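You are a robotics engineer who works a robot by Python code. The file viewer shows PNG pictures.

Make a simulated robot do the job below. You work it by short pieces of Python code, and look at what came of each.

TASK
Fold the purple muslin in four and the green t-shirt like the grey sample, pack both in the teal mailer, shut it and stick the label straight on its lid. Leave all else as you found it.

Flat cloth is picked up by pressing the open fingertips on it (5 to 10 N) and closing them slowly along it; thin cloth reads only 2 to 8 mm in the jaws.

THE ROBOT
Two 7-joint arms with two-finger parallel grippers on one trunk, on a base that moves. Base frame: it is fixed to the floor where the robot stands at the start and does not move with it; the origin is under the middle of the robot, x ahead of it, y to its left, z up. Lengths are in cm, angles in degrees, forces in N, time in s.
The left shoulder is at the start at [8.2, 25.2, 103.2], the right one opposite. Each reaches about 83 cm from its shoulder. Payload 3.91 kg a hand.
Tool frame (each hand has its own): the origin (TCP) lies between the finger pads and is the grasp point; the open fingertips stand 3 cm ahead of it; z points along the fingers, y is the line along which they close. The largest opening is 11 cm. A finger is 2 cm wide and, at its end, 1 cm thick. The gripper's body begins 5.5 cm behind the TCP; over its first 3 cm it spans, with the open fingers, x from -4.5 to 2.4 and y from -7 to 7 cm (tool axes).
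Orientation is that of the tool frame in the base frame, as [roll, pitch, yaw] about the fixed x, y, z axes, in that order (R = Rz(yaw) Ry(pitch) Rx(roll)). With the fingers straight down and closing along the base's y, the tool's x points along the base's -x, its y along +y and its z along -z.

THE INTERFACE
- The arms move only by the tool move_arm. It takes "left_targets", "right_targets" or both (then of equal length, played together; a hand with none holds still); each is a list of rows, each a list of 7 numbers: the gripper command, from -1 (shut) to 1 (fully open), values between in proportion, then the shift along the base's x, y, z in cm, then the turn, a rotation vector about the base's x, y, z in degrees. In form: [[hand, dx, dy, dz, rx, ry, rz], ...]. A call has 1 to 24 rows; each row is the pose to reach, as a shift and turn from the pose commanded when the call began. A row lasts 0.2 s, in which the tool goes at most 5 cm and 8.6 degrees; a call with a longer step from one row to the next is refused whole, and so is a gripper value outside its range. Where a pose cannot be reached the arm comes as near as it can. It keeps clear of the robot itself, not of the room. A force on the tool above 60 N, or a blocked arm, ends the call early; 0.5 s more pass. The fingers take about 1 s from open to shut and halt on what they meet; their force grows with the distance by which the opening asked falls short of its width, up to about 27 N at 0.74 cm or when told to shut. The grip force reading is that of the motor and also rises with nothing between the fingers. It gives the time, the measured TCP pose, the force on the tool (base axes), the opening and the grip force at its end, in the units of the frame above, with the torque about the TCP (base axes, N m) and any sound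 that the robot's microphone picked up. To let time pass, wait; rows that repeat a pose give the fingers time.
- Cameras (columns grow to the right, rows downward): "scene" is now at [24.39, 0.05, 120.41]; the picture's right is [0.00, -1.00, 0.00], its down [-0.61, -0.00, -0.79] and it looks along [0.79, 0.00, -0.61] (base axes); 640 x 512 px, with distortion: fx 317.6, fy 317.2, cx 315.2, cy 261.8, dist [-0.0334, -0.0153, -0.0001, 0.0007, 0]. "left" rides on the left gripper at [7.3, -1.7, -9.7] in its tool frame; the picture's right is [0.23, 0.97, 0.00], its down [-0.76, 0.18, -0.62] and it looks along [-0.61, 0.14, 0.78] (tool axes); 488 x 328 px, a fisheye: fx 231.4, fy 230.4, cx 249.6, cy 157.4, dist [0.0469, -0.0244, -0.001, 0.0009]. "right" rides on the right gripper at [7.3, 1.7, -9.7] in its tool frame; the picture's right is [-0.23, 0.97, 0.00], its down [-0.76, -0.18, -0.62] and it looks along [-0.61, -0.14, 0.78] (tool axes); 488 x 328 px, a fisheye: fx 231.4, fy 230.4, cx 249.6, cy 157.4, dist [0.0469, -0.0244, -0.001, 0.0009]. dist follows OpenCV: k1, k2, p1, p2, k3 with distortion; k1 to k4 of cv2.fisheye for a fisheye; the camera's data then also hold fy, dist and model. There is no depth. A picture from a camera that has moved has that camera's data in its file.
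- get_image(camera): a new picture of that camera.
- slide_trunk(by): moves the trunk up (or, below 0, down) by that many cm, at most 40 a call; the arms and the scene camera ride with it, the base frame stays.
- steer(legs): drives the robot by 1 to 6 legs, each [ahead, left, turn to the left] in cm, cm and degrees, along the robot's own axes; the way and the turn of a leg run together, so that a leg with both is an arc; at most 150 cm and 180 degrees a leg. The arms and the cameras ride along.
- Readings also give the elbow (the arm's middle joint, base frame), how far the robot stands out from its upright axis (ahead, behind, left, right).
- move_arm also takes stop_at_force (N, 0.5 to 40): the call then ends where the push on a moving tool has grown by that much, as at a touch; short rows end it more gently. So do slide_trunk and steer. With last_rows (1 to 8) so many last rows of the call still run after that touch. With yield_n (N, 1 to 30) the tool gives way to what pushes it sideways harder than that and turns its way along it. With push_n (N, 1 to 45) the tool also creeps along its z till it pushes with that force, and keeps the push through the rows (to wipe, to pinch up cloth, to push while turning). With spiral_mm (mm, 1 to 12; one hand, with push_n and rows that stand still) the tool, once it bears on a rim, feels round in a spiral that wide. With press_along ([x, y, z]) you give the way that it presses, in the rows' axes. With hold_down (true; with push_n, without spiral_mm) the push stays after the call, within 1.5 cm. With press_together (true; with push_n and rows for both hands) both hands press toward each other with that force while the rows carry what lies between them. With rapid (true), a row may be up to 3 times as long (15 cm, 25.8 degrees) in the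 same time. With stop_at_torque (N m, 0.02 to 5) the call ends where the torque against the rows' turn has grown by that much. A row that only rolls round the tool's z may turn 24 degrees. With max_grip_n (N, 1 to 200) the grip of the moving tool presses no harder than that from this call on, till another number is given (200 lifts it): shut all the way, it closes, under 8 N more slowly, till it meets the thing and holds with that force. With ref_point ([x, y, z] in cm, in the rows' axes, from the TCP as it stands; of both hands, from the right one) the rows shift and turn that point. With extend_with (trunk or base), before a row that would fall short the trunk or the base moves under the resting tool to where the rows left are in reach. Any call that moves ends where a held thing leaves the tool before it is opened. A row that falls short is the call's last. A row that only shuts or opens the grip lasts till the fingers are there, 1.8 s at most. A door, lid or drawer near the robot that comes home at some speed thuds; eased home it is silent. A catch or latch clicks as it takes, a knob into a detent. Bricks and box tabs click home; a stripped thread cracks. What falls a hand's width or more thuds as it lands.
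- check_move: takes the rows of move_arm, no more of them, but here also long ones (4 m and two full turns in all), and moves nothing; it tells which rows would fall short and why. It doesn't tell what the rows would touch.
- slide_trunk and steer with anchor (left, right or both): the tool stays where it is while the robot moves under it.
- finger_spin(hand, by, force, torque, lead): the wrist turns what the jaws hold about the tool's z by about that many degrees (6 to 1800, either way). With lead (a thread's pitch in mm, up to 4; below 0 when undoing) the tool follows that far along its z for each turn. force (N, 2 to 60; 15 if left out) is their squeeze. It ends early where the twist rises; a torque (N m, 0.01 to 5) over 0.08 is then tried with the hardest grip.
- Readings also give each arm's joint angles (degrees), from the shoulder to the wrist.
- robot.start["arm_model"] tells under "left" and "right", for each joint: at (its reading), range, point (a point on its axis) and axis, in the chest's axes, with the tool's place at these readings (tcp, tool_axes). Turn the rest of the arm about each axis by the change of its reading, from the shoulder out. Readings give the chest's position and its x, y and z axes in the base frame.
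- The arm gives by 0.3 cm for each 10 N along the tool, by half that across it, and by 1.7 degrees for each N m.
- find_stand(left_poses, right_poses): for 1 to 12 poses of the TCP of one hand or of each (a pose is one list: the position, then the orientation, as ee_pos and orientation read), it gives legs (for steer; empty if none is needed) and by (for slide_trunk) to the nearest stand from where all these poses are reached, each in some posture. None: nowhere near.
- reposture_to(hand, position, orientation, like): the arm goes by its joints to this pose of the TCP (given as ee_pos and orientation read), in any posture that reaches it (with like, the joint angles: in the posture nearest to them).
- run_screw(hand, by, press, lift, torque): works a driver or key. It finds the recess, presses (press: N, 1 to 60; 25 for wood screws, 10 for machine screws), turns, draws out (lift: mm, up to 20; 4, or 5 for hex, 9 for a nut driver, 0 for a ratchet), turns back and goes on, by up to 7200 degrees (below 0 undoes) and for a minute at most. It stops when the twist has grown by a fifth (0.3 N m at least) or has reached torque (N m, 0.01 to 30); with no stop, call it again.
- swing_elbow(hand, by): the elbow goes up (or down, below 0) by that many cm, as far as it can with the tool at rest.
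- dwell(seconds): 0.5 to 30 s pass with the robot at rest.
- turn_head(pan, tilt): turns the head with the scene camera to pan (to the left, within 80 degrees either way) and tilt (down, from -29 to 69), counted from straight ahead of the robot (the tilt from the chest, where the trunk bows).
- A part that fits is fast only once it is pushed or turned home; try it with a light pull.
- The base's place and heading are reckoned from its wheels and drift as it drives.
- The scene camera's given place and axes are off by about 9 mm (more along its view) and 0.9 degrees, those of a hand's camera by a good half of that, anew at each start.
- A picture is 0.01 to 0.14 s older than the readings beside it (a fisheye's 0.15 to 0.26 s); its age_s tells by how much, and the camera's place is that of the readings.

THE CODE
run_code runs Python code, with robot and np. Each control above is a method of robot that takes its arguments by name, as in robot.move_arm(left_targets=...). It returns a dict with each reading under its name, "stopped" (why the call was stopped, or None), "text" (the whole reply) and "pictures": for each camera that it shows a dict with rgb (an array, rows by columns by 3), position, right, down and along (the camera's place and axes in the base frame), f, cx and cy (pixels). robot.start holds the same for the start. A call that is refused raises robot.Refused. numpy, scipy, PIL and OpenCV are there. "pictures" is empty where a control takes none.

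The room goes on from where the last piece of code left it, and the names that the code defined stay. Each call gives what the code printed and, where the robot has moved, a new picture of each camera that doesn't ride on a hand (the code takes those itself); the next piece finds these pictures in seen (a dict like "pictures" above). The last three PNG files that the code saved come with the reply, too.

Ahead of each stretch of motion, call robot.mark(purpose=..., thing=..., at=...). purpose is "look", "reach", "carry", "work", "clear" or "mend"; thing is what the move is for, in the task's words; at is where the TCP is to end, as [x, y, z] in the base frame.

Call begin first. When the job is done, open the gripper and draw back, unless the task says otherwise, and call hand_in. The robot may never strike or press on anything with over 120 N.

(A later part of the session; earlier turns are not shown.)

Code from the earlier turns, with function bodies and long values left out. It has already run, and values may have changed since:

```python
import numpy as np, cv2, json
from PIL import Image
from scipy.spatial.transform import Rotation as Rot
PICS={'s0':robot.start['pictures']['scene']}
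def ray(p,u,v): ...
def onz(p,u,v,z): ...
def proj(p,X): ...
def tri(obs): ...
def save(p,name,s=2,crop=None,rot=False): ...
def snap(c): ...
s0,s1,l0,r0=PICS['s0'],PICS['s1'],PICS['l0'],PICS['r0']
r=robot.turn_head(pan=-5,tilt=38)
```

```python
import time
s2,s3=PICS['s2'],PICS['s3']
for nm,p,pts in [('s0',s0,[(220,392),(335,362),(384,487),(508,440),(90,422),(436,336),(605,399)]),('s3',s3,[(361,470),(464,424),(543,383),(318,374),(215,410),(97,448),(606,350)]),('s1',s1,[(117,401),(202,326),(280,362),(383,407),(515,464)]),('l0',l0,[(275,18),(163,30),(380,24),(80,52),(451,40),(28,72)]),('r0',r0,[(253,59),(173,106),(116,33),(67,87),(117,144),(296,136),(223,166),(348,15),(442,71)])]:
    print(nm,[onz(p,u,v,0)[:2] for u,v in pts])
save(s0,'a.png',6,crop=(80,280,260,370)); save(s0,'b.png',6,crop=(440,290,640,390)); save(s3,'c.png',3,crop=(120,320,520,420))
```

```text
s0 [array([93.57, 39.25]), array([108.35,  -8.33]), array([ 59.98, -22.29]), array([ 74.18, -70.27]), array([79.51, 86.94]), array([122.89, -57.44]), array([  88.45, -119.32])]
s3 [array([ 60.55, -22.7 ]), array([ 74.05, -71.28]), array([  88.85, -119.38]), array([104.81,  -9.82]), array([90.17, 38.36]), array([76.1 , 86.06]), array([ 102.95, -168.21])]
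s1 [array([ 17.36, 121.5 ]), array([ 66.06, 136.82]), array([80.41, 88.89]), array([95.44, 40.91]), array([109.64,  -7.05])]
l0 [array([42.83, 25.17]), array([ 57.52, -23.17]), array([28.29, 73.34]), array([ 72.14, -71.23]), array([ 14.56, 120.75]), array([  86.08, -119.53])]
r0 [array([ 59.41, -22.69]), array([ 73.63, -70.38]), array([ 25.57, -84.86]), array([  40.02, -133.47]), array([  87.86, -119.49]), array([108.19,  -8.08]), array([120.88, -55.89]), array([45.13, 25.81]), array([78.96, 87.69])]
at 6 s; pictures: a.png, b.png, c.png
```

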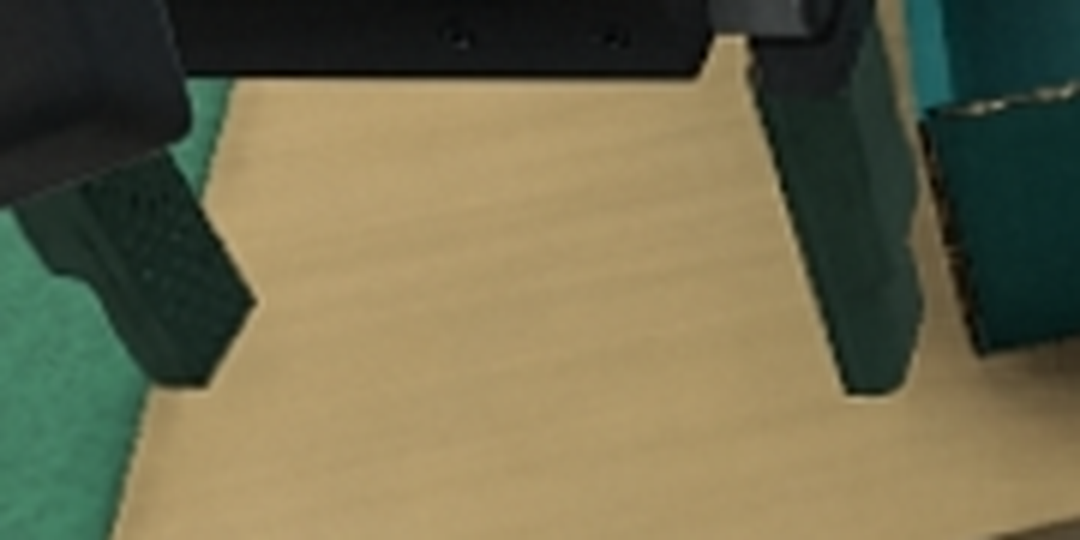

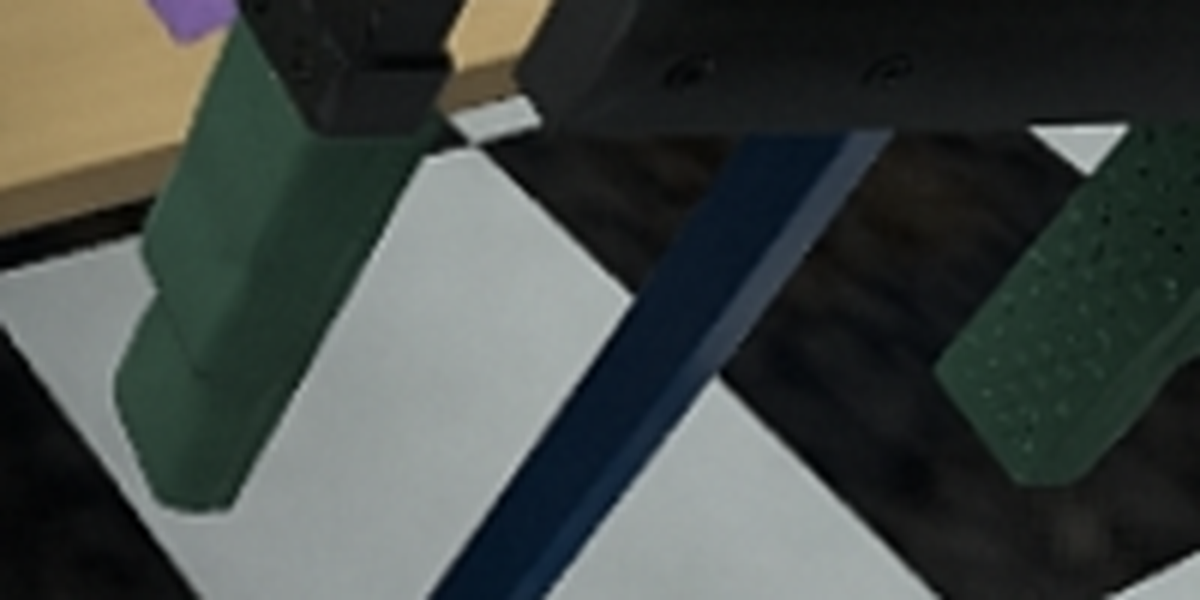

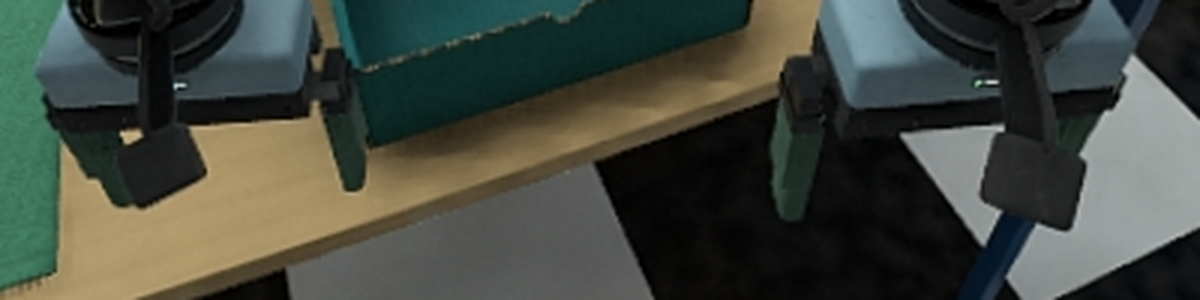

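```python
from scipy.optimize import least_squares
def Rm(o): return Rot.from_euler('xyz',o,degrees=True).as_matrix()
def corr(p,c):
    R=np.stack([p['right'],p['down'],p['along']],1); U,_,Vt=np.linalg.svd(R); R=U@Vt
    q=dict(p); q['position']=np.array(p['position'])+R@c[:3]
    R2=R@Rot.from_rotvec(np.radians(c[3:6])).as_matrix()
    q['right'],q['down'],q['along']=R2[:,0],R2[:,1],R2[:,2]; return q
def subpix(p,u,v,w=4):
    g=cv2.cvtColor(p['rgb'],cv2.COLOR_RGB2GRAY).astype(np.float32); g=(g/255)**2.2*255
    return cv2.cornerSubPix(g.astype(np.float32),np.array([[[u,v]]],np.float32),(w,w),(-1,-1),(3,50,0.01))[0,0]
FL=[]
g0=np.array([59.8,-22.6]);a0=np.radians(16.3)
for cam,p,pts in [(0,s0,[(335,362),(384,487),(508,440),(436,336),(605,399)]),(0,s3,[(361,470),(464,424),(543,383),(606,350)]),(0,s1,[(117,401),(280,362),(383,407)]),(1,l0,[(275,18),(163,30),(380,24),(80,52),(451,40),(28,72)]),(2,r0,[(253,59),(173,106),(116,33),(67,87),(117,144),(296,136),(223,166),(348,15),(442,71),(82,171),(39,126)])]:
    for u,v in pts:
        q=subpix(p,u,v,3)
        X=onz(p,q[0],q[1],0)[:2]-g0
        ij=np.round(np.array([[np.cos(a0),np.sin(a0)],[-np.sin(a0),np.cos(a0)]])@X/50)
        FL.append((cam,p,q,ij))
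Lp,Lo=np.array([44.79,15.08,97.69]),[-179.7,0.1,180];Rp,Ro=np.array([39.01,-19.06,101.37]),[-179.7,-0.1,-179.9]
Lp3,Lo3=np.array([44.77,15.09,97.61]),[-179.6,0,-179.9];Rp3,Ro3=np.array([39,-19.06,101.32]),[-179.6,-0.2,-179.9]
FT=[(0,s0,'L',Lp,Lo,(-1,5.5,3),(122.7,330.2)),(0,s0,'L',Lp,Lo,(1,5.5,3),(114.7,344.7)),(0,s0,'L',Lp,Lo,(1,-5.5,3),(221.3,346)),
(0,s0,'R',Rp,Ro,(1,5.5,3),(478.7,375)),(0,s0,'R',Rp,Ro,(-1,-5.5,3),(595.5,351.8)),(0,s0,'R',Rp,Ro,(1,-5.5,3),(609.7,371)),
(0,s3,'L',Lp3,Lo3,(1,-5.5,3),(235.7,383.7)),(0,s3,'R',Rp3,Ro3,(1,5.5,3),(387.3,393.3)),
(1,l0,'l',Lp,Lo,(1,-5.5,3),(478/3,243/3)),(1,l0,'l',Lp,Lo,(-1,-5.5,3),(476/3,320/3)),(1,l0,'l',Lp,Lo,(1,5.5,3),(1031/3,361/3)),(1,l0,'l',Lp,Lo,(-1,5.5,3),(996/3,431/3)),
(2,r0,'r',Rp,Ro,(1,-5.5,3),(517/3,394/3)),(2,r0,'r',Rp,Ro,(-1,-5.5,3),(545/3,460/3)),(2,r0,'r',Rp,Ro,(1,5.5,3),(1043/3,287/3)),(2,r0,'r',Rp,Ro,(-1,5.5,3),(1042/3,360/3))]
for cam,p,h,P,O,t,uv in FT: print(h,t,proj(p,P+Rm(O)@np.array(t))[0],np.array(uv)-.5)
def res(x):
    C=x[:18].reshape(3,6); g=x[18:20]; a=x[20]; T=x[21]; dL=x[22:25]; dR=x[25:28]; rL=x[28:31]; rR=x[31:34]
    out=[]
    for cam,p,q,ij in FL:
        X=g+np.array([[np.cos(a),-np.sin(a)],[np.sin(a),np.cos(a)]])@ij*T
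        c=C[cam].copy()
        if cam==1: c[3:]+=rL
        if cam==2: c[3:]+=rR
        pp=corr(p,c)
        if cam==1: pp['position']=pp['position']+dL
        if cam==2: pp['position']=pp['position']+dR
        out+=list((proj(pp,[X[0],X[1],0])[0]-q)/0.5)
    for cam,p,h,P,O,t,uv in FT:
        X=P+Rm(O)@np.array(t)+{'L':dL,'R':dR}.get(h,0)
        out+=list((proj(corr(p,C[cam]),X)[0]-(np.array(uv)-.5))/0.8)
    out+=list(C[0,:3]/0.6)+list(C[0,3:]/0.6)+list(C[1:,:3].ravel()/0.35)+list(C[1:,3:].ravel()/0.35)+list(dL/0.2)+list(dR/0.2)+list(rL/.2)+list(rR/.2)
    return np.array(out)
x0=np.zeros(34);x0[18:22]=[*g0,a0,50]
sol=least_squares(res,x0,loss='soft_l1');x=sol.x
print(x[:18].reshape(3,6),x[18:20],np.degrees(x[20]),x[21],x[22:]);print(res(x))
CAL={'scene':x[:6].copy(),'left':x[6:12].copy(),'right':x[12:18].copy()}
```

```text
L (-1, 5.5, 3) [120.8  331.45] [122.2 329.7]
L (1, 5.5, 3) [111.51 346.92] [114.2 344.2]
L (1, -5.5, 3) [219.47 348.29] [220.8 345.5]
R (1, 5.5, 3) [491.76 380.85] [478.2 374.5]
R (-1, -5.5, 3) [605.54 355.67] [595.  351.3]
R (1, -5.5, 3) [620.83 375.64] [609.2 370.5]
L (1, -5.5, 3) [233.72 386.53] [235.2 383.2]
R (1, 5.5, 3) [393.03 397.59] [386.8 392.8]
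l (1, -5.5, 3) [166.1   96.98] [158.83  80.5 ]
l (-1, -5.5, 3) [165.05 124.53] [158.17 106.17]
l (1, 5.5, 3) [334.53 131.9 ] [343.17 119.83]
l (-1, 5.5, 3) [322.79 154.84] [331.5  143.17]
r (1, -5.5, 3) [165.5  129.66] [171.83 130.83]
r (-1, -5.5, 3) [177.08 152.67] [181.17 152.83]
r (1, 5.5, 3) [333.21  95.15] [347.17  95.17]
r (-1, 5.5, 3) [334.25 122.68] [346.83 119.5 ]
[[ 0.44  0.04 -0.24 -0.44 -0.34  0.21]
 [-0.12  0.57  1.41 -0.37  0.16  0.28]
 [-0.7  -0.03  0.62  0.2   0.22  0.06]] [ 58.8  -21.99] 16.526742419687626 49.91575955689594 [-0.02 -0.17 -0.07  0.08  0.67  0.07 -0.05  0.11  0.1   0.09  0.12  0.02]
[ 0.66 -0.36  0.46  0.1   0.08  0.26  0.03 -0.04 -0.53  0.09  0.42 -0.26  0.18 -0.41 -0.29  0.36 -0.17  0.09 -0.47 -0.22  0.46  0.04 -0.21  0.22
  0.19  0.01  0.62 -0.12 -0.02  0.08 -0.19  0.19  0.04  0.07 -0.21 -0.01 -0.15 -0.35  0.17  0.28 -0.27 -0.29 -0.34  0.02  0.24 -0.06  0.09  0.04
  0.86 -0.1   0.37 -0.06 -0.5   0.31  0.18  0.15 -0.12 -0.11  0.89 -0.66 -0.45  0.29 -0.79 -0.01  0.46  0.72 -0.75 -1.01  0.13 -0.09 -0.06  0.16
  0.26  0.64  0.34 -0.96 -0.01  5.84  0.27 -1.77 -1.35  1.12 -0.64 -1.65  2.38  1.05 -0.61 -1.05 -0.06  4.05  0.73  0.06 -0.4  -0.74 -0.56  0.35
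 -0.36  1.64  4.03 -1.99 -0.07  1.78 -1.06  0.46  0.8   0.57  0.63  0.17 -0.09 -0.87 -0.37  0.4   3.33  0.36 -0.24  0.53  0.52  0.45  0.58  0.11]
at 6 s; pictures: none, as the robot has not moved
```

```python
def snap(c):
    p=robot.get_image(camera=c)['pictures'][c]; q=corr(p,CAL[c]); q['raw']={k:v for k,v in p.items() if k!='rgb'}; return q
S0,S1,S2,S3=[corr(p,CAL['scene']) for p in (s0,s1,s2,s3)]; L0=corr(l0,CAL['left']); R0=corr(r0,CAL['right'])
print('shirt corner',tri([(S0,94.5,382),(S1,324,347),(L0,365,109),(S2,349.5,389),(S3,138,410.5)]))
print('box bottom FL',tri([(S0,243,338),(L0,202,128),(R0,436.5,128),(S3,243,368)]))
print('box top FL',tri([(S0,233,298.5),(L0,188,175),(R0,464,156),(S3,240,343)]))
print('box bottom FR',tri([(S0,418,299),(L0,43,145),(R0,289,191),(S3,369,327)]))
print('box top FR',tri([(S0,427,261),(L0,15,176),(S3,373,304)]))
print('muslin',tri([(S0,470.5,297),(L0,13,139),(R0,239,200.5)]))
print('muslin far L',tri([(S0,400,220),(S3,358,258)]))
ZT=83.3
E=np.array([onz(S0,u,v,ZT) for u,v in [(0,422),(250,371),(480,316)]]);print(E)
d=E[0]-E[2]; ang=np.degrees(np.arctan2(-d[0],d[1]));print(ang)
def setframe(ang,org=(0,0)):
    global TA,TO,TU,TV
    TA=ang;TO=np.array([org[0],org[1],0.]);a=np.radians(ang);TU=np.array([np.cos(a),np.sin(a),0]);TV=np.array([-np.sin(a),np.cos(a),0])
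setframe(ang)
def T(X): X=np.array(X)-TO; return np.array([X@TU,X@TV,X[2]])
def B(u,v,z): return TO+u*TU+v*TV+np.array([0,0,z])
print('edge',[T(e) for e in E])
print('right edge',[T(onz(S3,u,v,ZT)) for u,v in [(389,183),(437,221)]])
print('muslin',[T(onz(S0,u,v,ZT)) for u,v in [(470.5,297),(400,220),(494,206)]])
print('leg foot',T(onz(S3,443,426,0)),T(onz(S1,186,430,0)))
print('shirt',[T(onz(S2,u,v,ZT)) for u,v in [(349.5,389),(229,335),(273,279),(284,280)]])
AM=robot.start['arm_model']
def fk(hand,q,chest_p,chest_ax):
    m=AM[hand]; Rr=np.eye(3); t=np.zeros(3); pts=[]
    for i in range(7):
        p0=np.array(m['point'][i]);ax=np.array(m['axis'][i]);ax=ax/np.linalg.norm(ax)
        pts.append(Rr@p0+t)
        Ri=Rot.from_rotvec(ax*np.radians(q[i]-m['at'][i])).as_matrix()
        t=Rr@(p0-Ri@p0)+t; Rr=Rr@Ri
    C=np.array(chest_ax).T
    tcp=C@(Rr@np.array(m['tcp'])+t)+chest_p
    return tcp,C@Rr@np.array(m['tool_axes']).T,np.array([C@p+chest_p for p in pts])
ST=r
for h in('left','right'):
    print(fk(h,ST[h+'_joint angles'],np.array(ST['chest position']),ST['chest axes']))
```

```text
shirt corner (array([47.3 , 30.51, 81.65]), [0.15, 0.15, 0.1, 0.18, 0.11])
box bottom FL (array([55.24, 11.1 , 81.39]), [0.09, 0.11, 0.07, 0.07])
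box top FL (array([55.17, 10.92, 89.96]), [0.34, 0.21, 0.17, 0.46])
box bottom FR (array([ 63.72, -17.79,  81.56]), [0.12, 0.17, 0.17, 0.17])
box top FR (array([ 63.02, -17.34,  90.31]), [0.08, 0.09, 0.15])
muslin (array([ 64.19, -27.41,  81.51]), [0.26, 0.16, 0.17])
muslin far L (array([ 90.38, -20.04,  81.55]), [0.01, 0.01])
[[ 39.93  38.69  83.3 ]
 [ 48.26   8.69  83.3 ]
 [ 57.98 -25.78  83.3 ]]
15.643063331914007
edge [array([48.88, 26.49, 83.3 ]), array([48.81, -4.64, 83.3 ]), array([ 48.88, -40.46,  83.3 ])]
right edge [array([121.49, -77.91,  83.3 ]), array([ 88.71, -77.42,  83.3 ])]
muslin [array([ 52.96, -41.69,  83.3 ]), array([ 79.02, -42.01,  83.3 ]), array([ 78.96, -67.83,  83.3 ])]
leg foot [ 53.74 -78.04   0.  ] [54.33 76.79  0.  ]
shirt [array([52.89, 16.34, 83.3 ]), array([52.19, 48.43, 83.3 ]), array([76.38, 52.51, 83.3 ]), array([77.59, 49.27, 83.3 ])]
(array([44.8 , 15.07, 97.69]), array([[-1.  , -0.  ,  0.  ],
       [-0.  ,  1.  , -0.01],
       [-0.  , -0.01, -1.  ]]), array([[  3.6 ,  18.19, 121.7 ],
       [  3.6 ,  25.19, 121.7 ],
       [ 11.61,  31.13, 122.24],
       [ 32.07,  42.64, 122.94],
       [ 38.06,  34.54, 120.92],
       [ 44.76,  15.2 , 116.69],
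       [ 44.78,  15.17, 111.19]]))
(array([ 38.99, -19.12, 101.33]), array([[-1.  , -0.  , -0.  ],
       [-0.  ,  1.  , -0.01],
       [ 0.  , -0.01, -1.  ]]), array([[  3.6 , -18.21, 121.7 ],
       [  3.6 , -25.21, 121.7 ],
       [ 10.34, -32.41, 123.24],
       [ 28.27, -47.25, 126.43],
       [ 33.69, -38.72, 124.58],
       [ 39.06, -18.98, 120.33],
       [ 39.04, -19.02, 114.83]]))
at 6 s; pictures: none, as the robot has not moved
```

```python
ZT=81.5
E=np.array([onz(S0,u,v,ZT) for u,v in [(0,422),(250,371),(480,316)]])
print('edge',[T(e) for e in E])
print('right edge',[T(onz(S3,u,v,ZT)) for u,v in [(389,183),(437,221)]])
print('muslin',[T(onz(S0,u,v,ZT)) for u,v in [(470.5,297),(400,220),(494,206)]])
print('shirt',[T(onz(S2,u,v,ZT)) for u,v in [(349.5,389),(229,335),(273,279),(284,280)]])
for nm,obs in [('L flap tip',[(S0,160,110),(S3,170,207),(S2,471,238)]),('R flap tip',[(S0,409,92),(S3,355,173)]),('L hinge',[(S0,225,215),(S3,221,270)]),('R hinge',[(S0,367,196),(S3,330,246)]),('L tuck root',[(S0,206,83),(S3,205,183),(S2,521,232)]),('R tuck root',[(S0,372,72),(S3,327,166)]),
  ('card TR',[(S3,143,158),(S2,458,183),(S0,146,87)])]:
    X,e=tri(obs);print(nm,T(X),e)
for p in (Lp,Rp): print(T(p))
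```

```text
edge [array([50.12, 28.11, 81.5 ]), array([50.05, -4.53, 81.5 ]), array([ 50.12, -42.08,  81.5 ])]
right edge [array([124.86, -80.2 ,  81.5 ]), array([ 91.04, -79.69,  81.5 ])]
muslin [array([ 54.4 , -43.37,  81.5 ]), array([ 81.72, -43.71,  81.5 ]), array([ 81.65, -70.78,  81.5 ])]
shirt [array([54.07, 16.77, 81.5 ]), array([53.35, 49.86, 81.5 ]), array([78.29, 54.06, 81.5 ]), array([79.54, 50.72, 81.5 ])]
L flap tip [ 78.92   2.56 109.7 ] [0.22, 0.24, 0.23]
R flap tip [ 79.4  -39.45 109.96] [0.07, 0.07]
L hinge [79.09 -4.16 90.5 ] [0.1, 0.1]
R hinge [ 78.79 -33.09  90.62] [0.04, 0.04]
L tuck root [ 79.48  -5.23 113.04] [0.19, 0.07, 0.13]
R tuck root [ 77.59 -31.29 113.55] [0.07, 0.07]
card TR [117.21  10.57 107.95] [0.23, 0.18, 0.06]
[47.2   2.44 97.69]
[ 32.43 -28.87 101.37]
at 6 s; pictures: none, as the robot has not moved
```

```python
robot.mark(purpose='look',thing='purple muslin',at=[39,-19,101.3])
ST=robot.turn_head(pan=0,tilt=60)
S4=snap('scene'); save(S4,'s.png')
print(S4['position'],S4['along'])
print(robot.check_move(left_targets=[[1,15,-3,-13,0,0,90]],right_targets=[[1,21,12,-16.5,0,0,90]])['text'])
print(robot.check_move(left_targets=[[1,15,-3,-13,0,0,-90]],right_targets=[[1,21,12,-16.5,0,0,-90]]))
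```

```text
[ 13.61  -0.45 137.12] [ 0.49  0.01 -0.87]
right hand would fall short: row 1 (row 1: joint 7 at its end (1 is at the shoulder); short by 11.7 cm and 36.0 degrees; another posture of the arm reaches the last pose; with extend_with the robot looks for a place from which the rows are in reach)
{'stopped': None, 'text': 'left hand would fall short: row 1 (row 1: joint 7 at its end (1 is at the shoulder); short by 9.0 cm and 41.0 degrees; another posture of the arm reaches the last pose; with extend_with the robot looks for a place from which the rows are in reach)', 'left hand would fall short': 'row 1 (row 1: joint 7 at its end (1 is at the shoulder); short by 9.0 cm and 41.0 degrees; another posture of the arm reaches the last pose; with extend_with the robot looks for a place from which the rows are in reach)', 'pictures': {}}
at 8 s; pictures: scene, s.png
```

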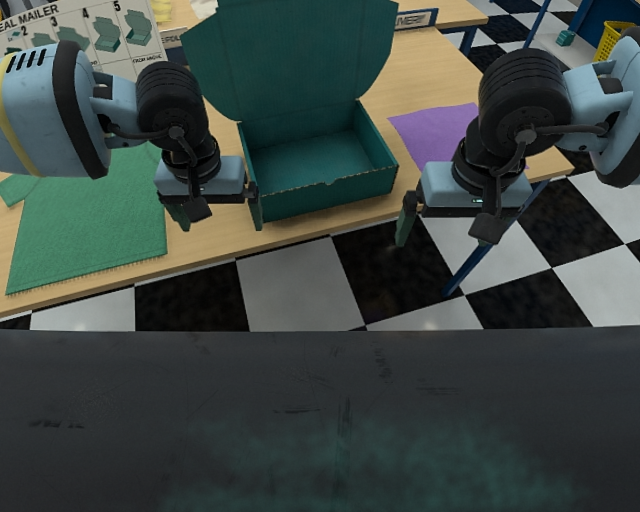

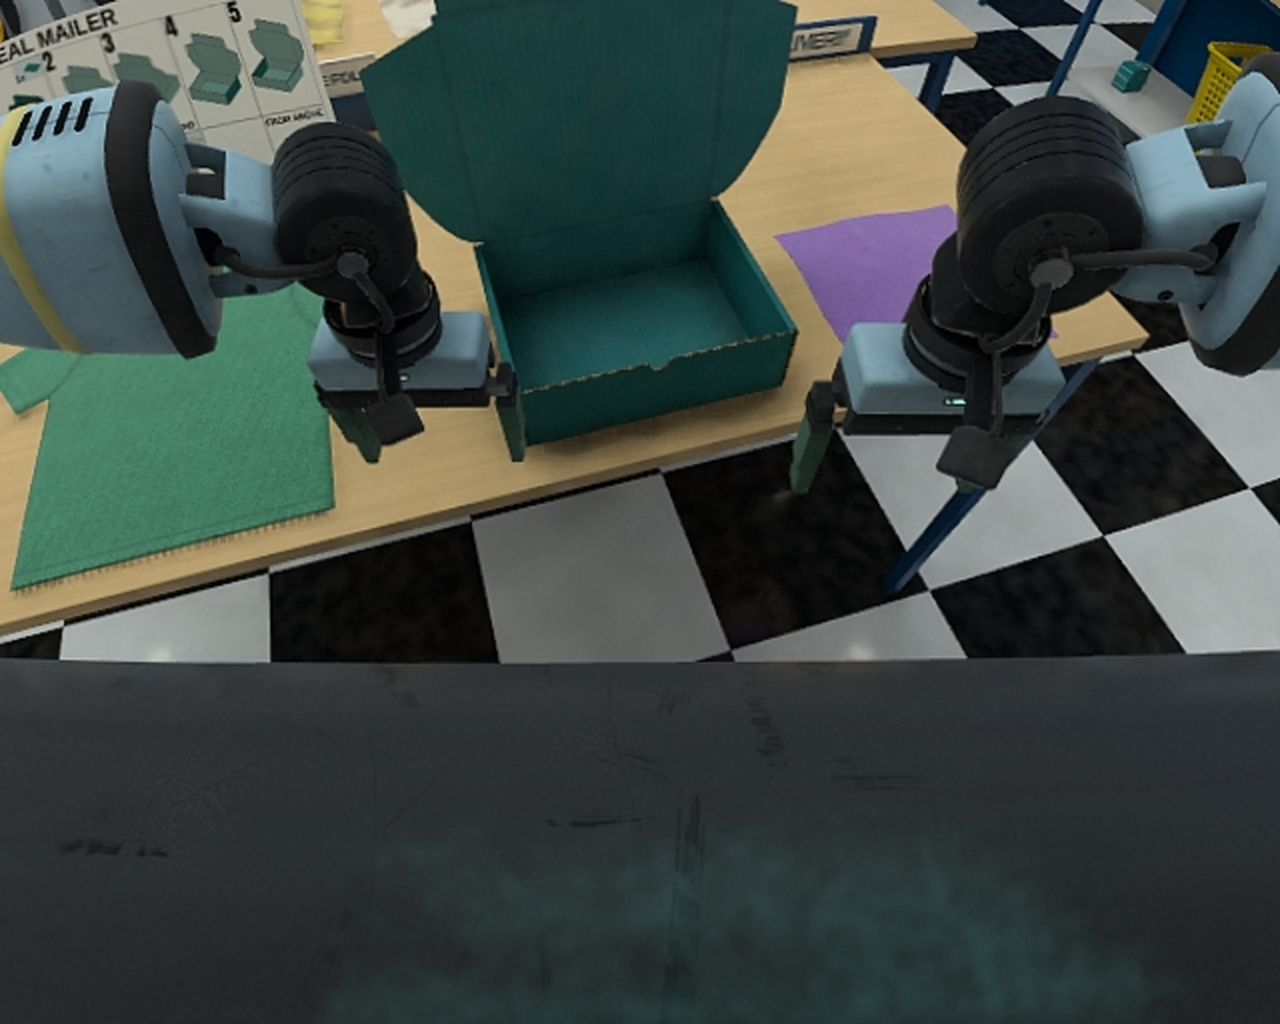

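```python
def cur(h): return np.array(ST[h+'_ee_pos']),Rm(ST[h+'_orientation'])
RDOWN=np.array([[-1,0,0],[0,1,0],[0,0,-1.]])
def Rz(a): return Rot.from_euler('z',a,degrees=True).as_matrix()
def rowto(h,g,P,R):
    p,Rc=cur(h); return [g,*map(float,np.array(P)-p),*map(float,np.degrees(Rot.from_matrix(R@Rc.T).as_rotvec()))]
for ah in (58,60,62):
  for sep in (19,21,23):
    t=robot.check_move(left_targets=[rowto('left',1,[ah+.3,.5+sep/2,84.5],Rz(90)@RDOWN)],right_targets=[rowto('right',1,[ah+.3,.5-sep/2,84.5],Rz(-90)@RDOWN)])['text']
    print(ah,sep,t)
print('muslin S4',[T(onz(S4,u,v,ZT)) for u,v in [(388,118),(474,102),(528.5,168.5)]], T(onz(S4,574,169,ZT)))
print('shirt S4',[T(onz(S4,u,v,ZT)) for u,v in [(167,254),(5,295),(24,199),(8,207)]])
```

```text
58 19 every row is in reach
58 21 every row is in reach
58 23 every row is in reach
60 19 every row is in reach
60 21 every row is in reach
60 23 every row is in reach
62 19 every row is in reach
62 21 every row is in reach
62 23 every row is in reach
muslin S4 [array([ 81.39, -43.63,  81.5 ]), array([ 81.75, -70.57,  81.5 ]), array([ 54.36, -69.93,  81.5 ])] [ 51.25 -81.58  81.5 ]
shirt S4 [array([53.56, 16.7 , 81.5 ]), array([53.17, 50.14, 81.5 ]), array([79.51, 50.72, 81.5 ]), array([78.16, 54.52, 81.5 ])]
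at 8 s; pictures: scene
```

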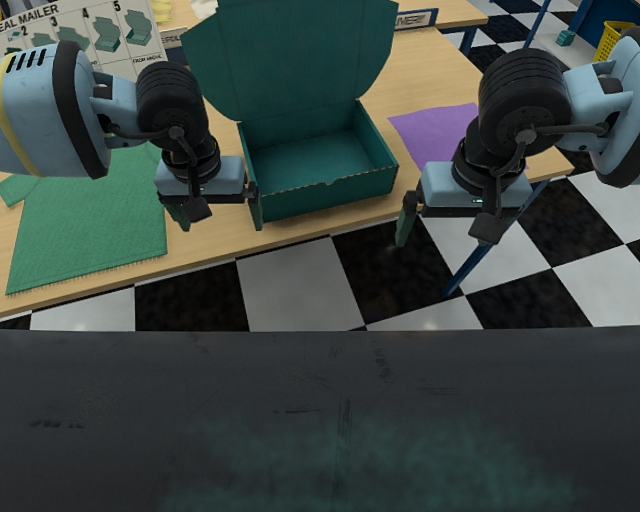

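```python
def leg_to(u,v,hd=None):
    x,y,h=ST['robot x, y, heading']; hd=TA if hd is None else hd
    d=B(u,v,0)[:2]-[x,y]; dth=hd-h; a=np.radians(h+dth/2)
    k=1/np.sinc(np.radians(dth)/2/np.pi)
    return [float(k*(d[0]*np.cos(a)+d[1]*np.sin(a))),float(k*(-d[0]*np.sin(a)+d[1]*np.cos(a))),float(dth)]
def brief(r):
    for h in('left','right'):
        print(h,'T',T(r[h+'_ee_pos']),'ori',r[h+'_orientation'],'F',r[h+'_contact_force'],'w',r[h+'_gripper_width'],'gf',r[h+'_finger_force'],'elb',T(r[h+'_elbow']),'q',r[h+'_joint angles'])
    x,y,hd=r['robot x, y, heading']; print('t',r['time_s'],'base',T([x,y,0])[:2],hd,'stopped',r['stopped'],[l for l in r['text'].split('\n') if not l.startswith(('left_','right_','time_s','trunk tr','robot x','stands','chest','head pan'))])
lg=leg_to(20.5,-58.5);print(lg)
robot.mark(purpose='reach',thing='purple muslin',at=list(B(65,-44,97.6)))
ST=robot.steer(legs=[lg]);brief(ST)
S5=snap('scene'); save(S5,'s.png')
```

```text
[28.063063610146468, -55.76415837676305, 15.743063331914007]
left T [ 65.69 -42.64  97.72] ori [-179.6, 0.1, -163.0] F [-0.2, -0.1, -0.1] w 10.99 gf 0.1 elb [ 52.4  -15.41 122.91] q [110.8, 36.5, -103.6, 107.7, -90.4, 78.0, -109.0]
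right T [ 60.69 -76.87 101.39] ori [-179.6, -0.1, -162.9] F [-0.1, -0.4, 0.3] w 10.99 gf 0.0 elb [  50.66 -105.37  126.38] q [119.8, 46.2, -107.6, 122.7, -86.8, 78.7, -105.3]
t 13.2 base [ 21.36 -58.82] 17.2 stopped None []
at 13 s; pictures: scene, s.png
```

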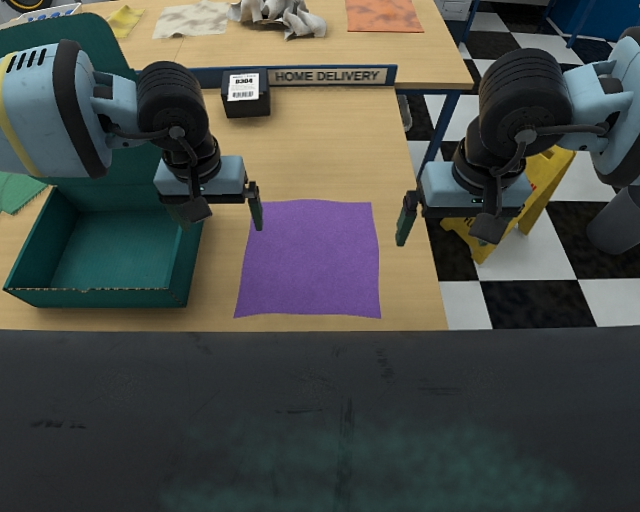

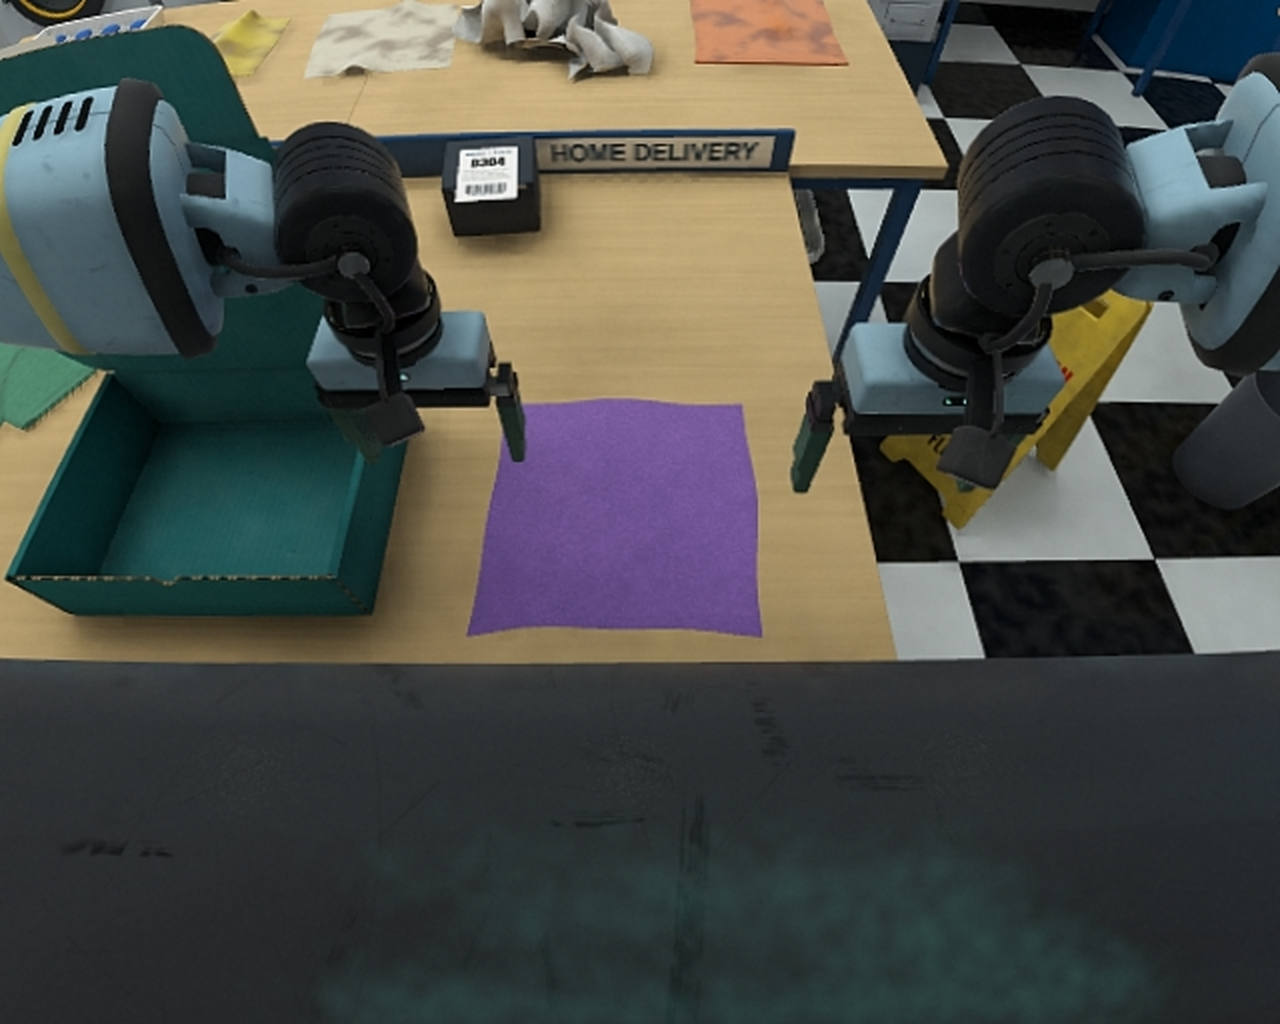

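```python
def ortho(p,u0,u1,v0,v1,z=None,s=20,name=None,grid=5,marks=()):
    z=ZT if z is None else z
    us=np.arange(u1,u0,-1/s)-.5/s; vs=np.arange(v1,v0,-1/s)-.5/s
    U,V=np.meshgrid(us,vs,indexing='ij')
    X=TO+U[...,None]*TU+V[...,None]*TV+np.array([0,0,z])
    px=proj(p,X.reshape(-1,3)).reshape(*U.shape,2).astype(np.float32)
    im=cv2.remap(p['rgb'],px[...,0],px[...,1],cv2.INTER_CUBIC)
    raw=im.copy()
    if grid:
        ov=im.copy()
        for u in range(int(np.ceil(u0/grid))*grid,int(u1)+1,grid):
            y=int(round((u1-u)*s)); cv2.line(ov,(0,y),(im.shape[1],y),(255,255,255),1); cv2.putText(im,str(u),(2,y-3),0,0.45,(255,255,0),1); cv2.putText(ov,str(u),(2,y-3),0,0.45,(255,255,0),1)
        for v in range(int(np.ceil(v0/grid))*grid,int(v1)+1,grid):
            x=int(round((v1-v)*s)); cv2.line(ov,(x,0),(x,im.shape[0]),(255,255,255),1); cv2.putText(im,str(v),(x+2,12),0,0.45,(255,255,0),1); cv2.putText(ov,str(v),(x+2,12),0,0.45,(255,255,0),1)
        im=cv2.addWeighted(im,0.7,ov,0.3,0)
    for m in marks: cv2.circle(im,(int((v1-m[1])*s),int((u1-m[0])*s)),4,(255,0,0),1)
    if name: Image.fromarray(im).save(name)
    return raw
ortho(S5,48,92,-86,-28,name='o.png')
print('muslin',[T(onz(S5,u,v,ZT)) for u,v in [(233.5,317.5),(380.5,318.5),(370.5,202)]])
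print('right edge',[T(onz(S5,u,v,ZT)) for u,v in [(447,326),(417,186),(395,90)]])
print('box front bottom',[T(onz(S5,u,v,ZT)) for u,v in [(37,307),(186,307)]])
save(S5,'c.png',10,crop=(205,55,295,130))
```

```text
muslin [array([ 54.26, -43.04,  81.5 ]), array([ 54.6 , -70.01,  81.5 ]), array([ 82.03, -69.95,  81.5 ])]
right edge [array([ 53.35, -81.98,  81.5 ]), array([ 87.08, -81.13,  81.5 ]), array([125.04, -80.1 ,  81.5 ])]
box front bottom [array([55.22, -3.81, 81.5 ]), array([ 56.11, -33.73,  81.5 ])]
at 13 s; pictures: o.png, c.png
```

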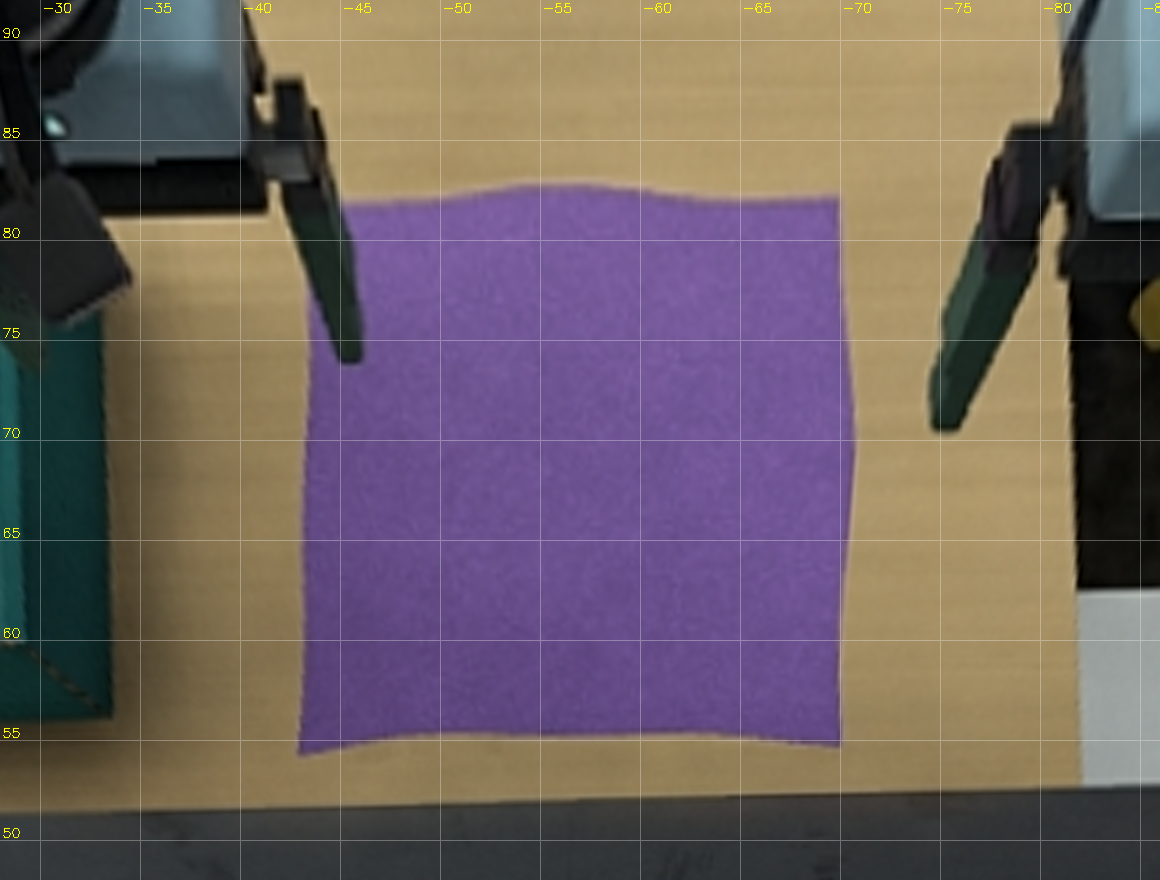

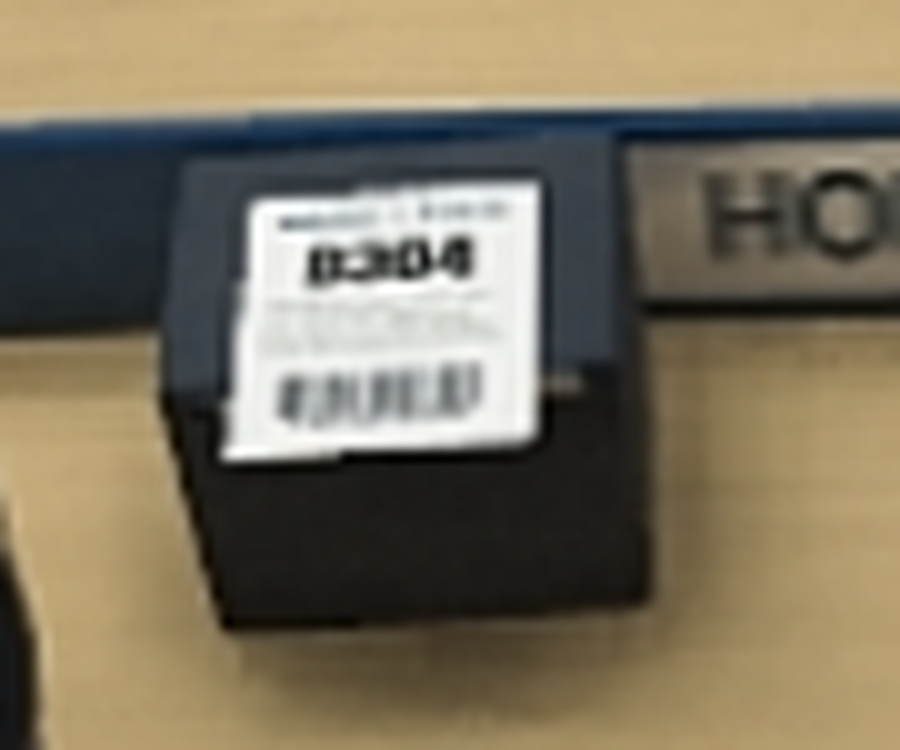

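```python
def RT(yaw=0,tu=0,tv=0):
    # fingers down, yawed about z from the table's ahead; then tilted: tv>0 points the fingers to +u... (rotation about -v), tu about u
    return Rot.from_rotvec(np.radians(-tv)*TV).as_matrix()@Rot.from_rotvec(np.radians(tu)*TU).as_matrix()@Rz(TA+yaw)@RDOWN
for sep in (8,12,15,17,19,22):
    t=robot.check_move(left_targets=[rowto('left',1,B(70,-57+sep/2,86),RT(90))],right_targets=[rowto('right',1,B(70,-57-sep/2,86),RT(-90))])['text']
    print(sep,t)
# flap outline on plane u=79.2
def onu(p,px,py,u):
    o,d=ray(p,px,py); o=T(o); d=np.array([d@TU,d@TV,d[2]]); return o+d*(u-o[0])/d[0]
print([onu(S0,a,b,79.2) for a,b in [(409,92),(405,130),(398,155),(385,180),(368,195)]])
save(S4,'a.png',5,crop=(130,50,280,240)); save(S0,'b.png',4,crop=(0,40,250,350))
```

```text
8 left hand would fall short: row 1 (row 1: the arm would meet the other arm; short by 3.0 cm and 16.0 degrees; another posture of the arm reaches the last pose; with extend_with the robot looks for a place from which the rows are in reach)
right hand would fall short: row 1 (row 1: the arm would meet the other arm; short by 2.6 cm and 10.0 degrees; another posture of the arm reaches the last pose; with extend_with the robot looks for a place from which the rows are in reach)
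12 every row is in reach
15 every row is in reach
17 every row is in reach
19 every row is in reach
22 every row is in reach
[array([ 79.2 , -39.41, 109.98]), array([ 79.2 , -39.77, 103.35]), array([ 79.2 , -39.07,  98.58]), array([ 79.2 , -36.94,  93.54]), array([ 79.2 , -33.45,  90.61])]
at 13 s; pictures: scene, a.png, b.png
```

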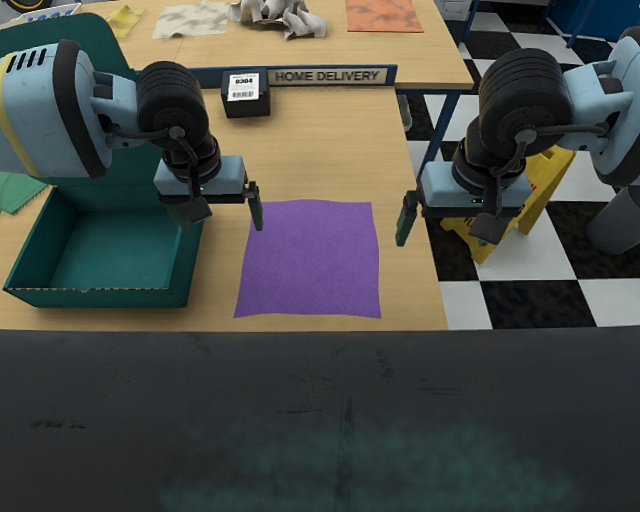

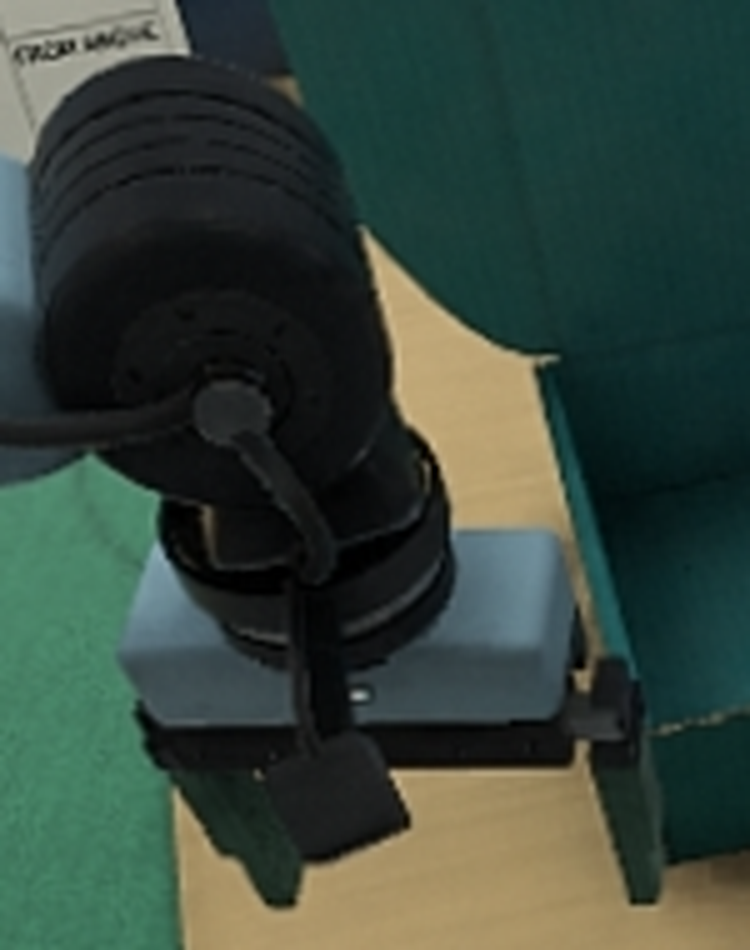

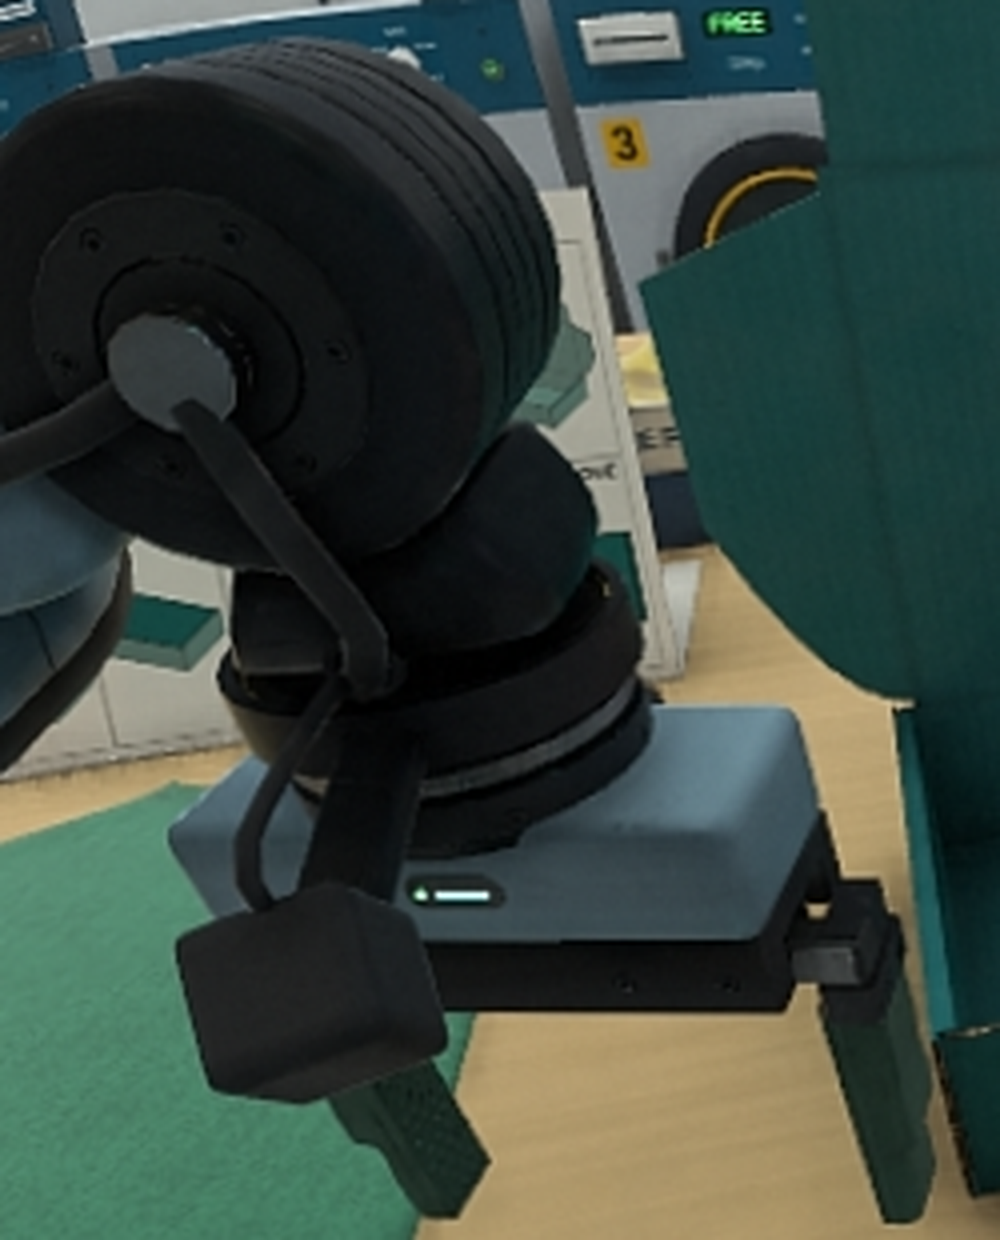

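```python
from scipy.interpolate import PchipInterpolator, CubicSpline
from scipy.spatial.transform import Slerp
GW={'left':11.,'right':11.}
def gcmd(w): return float(np.clip(w/5.5-1,-1,1))
def traj(h,wps,n,ease=True):
    """wps: list of (s,(u,v,z),R or None,width or None); s in 0..1"""
    p0,R0=cur(h); ss=[0];P=[T(p0)];Rs=[R0];sr=[0];W=[GW[h]];sw=[0]
    for s,p,R,w in wps:
        if p is not None: ss.append(s);P.append(np.array(p,float))
        if R is not None: sr.append(s);Rs.append(R)
        if w is not None: sw.append(s);W.append(w)
    if ss[-1]<1: ss.append(1);P.append(P[-1])
    if sr[-1]<1: sr.append(1);Rs.append(Rs[-1])
    f=PchipInterpolator(ss,np.array(P)) if len(ss)>2 else (lambda s:P[0]+(P[1]-P[0])*s)
    sl=Slerp(sr,Rot.from_matrix(np.array(Rs)))
    rows=[]
    for i in range(1,n+1):
        t=i/n; s=t-0.5*np.sin(2*np.pi*t)/(2*np.pi) if ease else t; s=min(max(s,0),1)
        rows.append(rowto(h,gcmd(np.interp(s,sw,W)),B(*f(s)),sl(s).as_matrix()))
    return rows,W[-1]
def okrows(rows,vmax,wmax=8.4):
    a=np.array([[0]*7]+rows); d=np.linalg.norm(np.diff(a[:,1:4],axis=0),axis=1).max()
    R=Rot.from_rotvec(np.radians(a[:,4:])); w=np.degrees((R[1:]*R[:-1].inv()).magnitude()).max()
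    return d<=vmax and w<=wmax
def plan(L=None,R=None,vmax=4.5,nmin=2,ease=True):
    for n in range(nmin,97):
        a={};w={}
        for h,wp in(('left',L),('right',R)):
            if wp is not None: a[h+'_targets'],w[h]=traj(h,wp,n,ease)
        if all(okrows(r,vmax) for r in a.values()): return a,w,n
def go(L=None,R=None,vmax=4.5,nmin=2,ease=True,check=True,dry=False,hold=0,**kw):
    global ST
    a,w,n=plan(L,R,vmax,nmin,ease)
    for k in a: a[k]=a[k]+[a[k][-1]]*hold
    n+=hold
    if check or dry:
        idx=np.unique(np.linspace(0,n-1,min(n,24)).round().astype(int))
        t=robot.check_move(**{k:[v[i] for i in idx] for k,v in a.items()})['text']
        if dry or 'every row' not in t: print('CHECK n=',n,t); return False
    m=int(np.ceil(n/24)); cuts=np.linspace(0,n,m+1).round().astype(int)
    for i0,i1 in zip(cuts[:-1],cuts[1:]):
        b={}
        for k,v in a.items():
            if i0==0: b[k]=v[:i1]
            else:
                z=np.array(v[i0-1]);Rz0=Rot.from_rotvec(np.radians(z[4:]))
                b[k]=[[r[0],*map(float,np.array(r[1:4])-z[1:4]),*map(float,np.degrees((Rot.from_rotvec(np.radians(r[4:]))*Rz0.inv()).as_rotvec()))] for r in v[i0:i1]]
        ST=robot.move_arm(**b,**kw)
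        if ST['stopped']: break
    GW.update(w); print('rows',n); brief(ST); return True
W0=3.2
robot.mark(purpose='reach',thing='purple muslin',at=list(B(79.2,-45.8,87.5)))
go(L=[(0.6,(71,-45.8,93.5),None,None),(0.8,None,RT(90.8),W0),(1,(79.2,-45.8,87.5),None,None)],
   R=[(0.6,(71,-70.5,94.5),None,None),(0.8,None,RT(-89.2),W0),(1,(79.5,-67.8,87.5),None,None)])
L1=snap('left');R1=snap('right');S6=snap('scene');save(L1,'l.png',2.5);save(R1,'r.png',2.5);save(S6,'s.png')
```

```text
rows 21
left T [ 79.23 -45.85  87.51] ori [180.0, -0.2, -73.6] F [-0.1, -0.2, 0.0] w 3.33 gf 0.0 elb [ 56.48 -27.13 115.7 ] q [97.1, 14.8, -102.2, 60.3, -90.8, 72.6, -44.0]
right T [ 79.52 -67.93  87.45] ori [179.9, 0.0, 106.5] F [0.0, -0.2, 0.4] w 3.29 gf 0.2 elb [ 58.21 -87.74 116.7 ] q [99.4, 12.9, -107.2, 60.0, -86.9, 70.2, -41.8]
t 17.9 base [ 21.38 -58.83] 17.2 stopped None ["left joints allow a turn about the tool's z of: [120.0, -210.0]", "right joints allow a turn about the tool's z of: [210.0, -130.0]"]
at 18 s; pictures: scene, l.png, r.png, s.png
```

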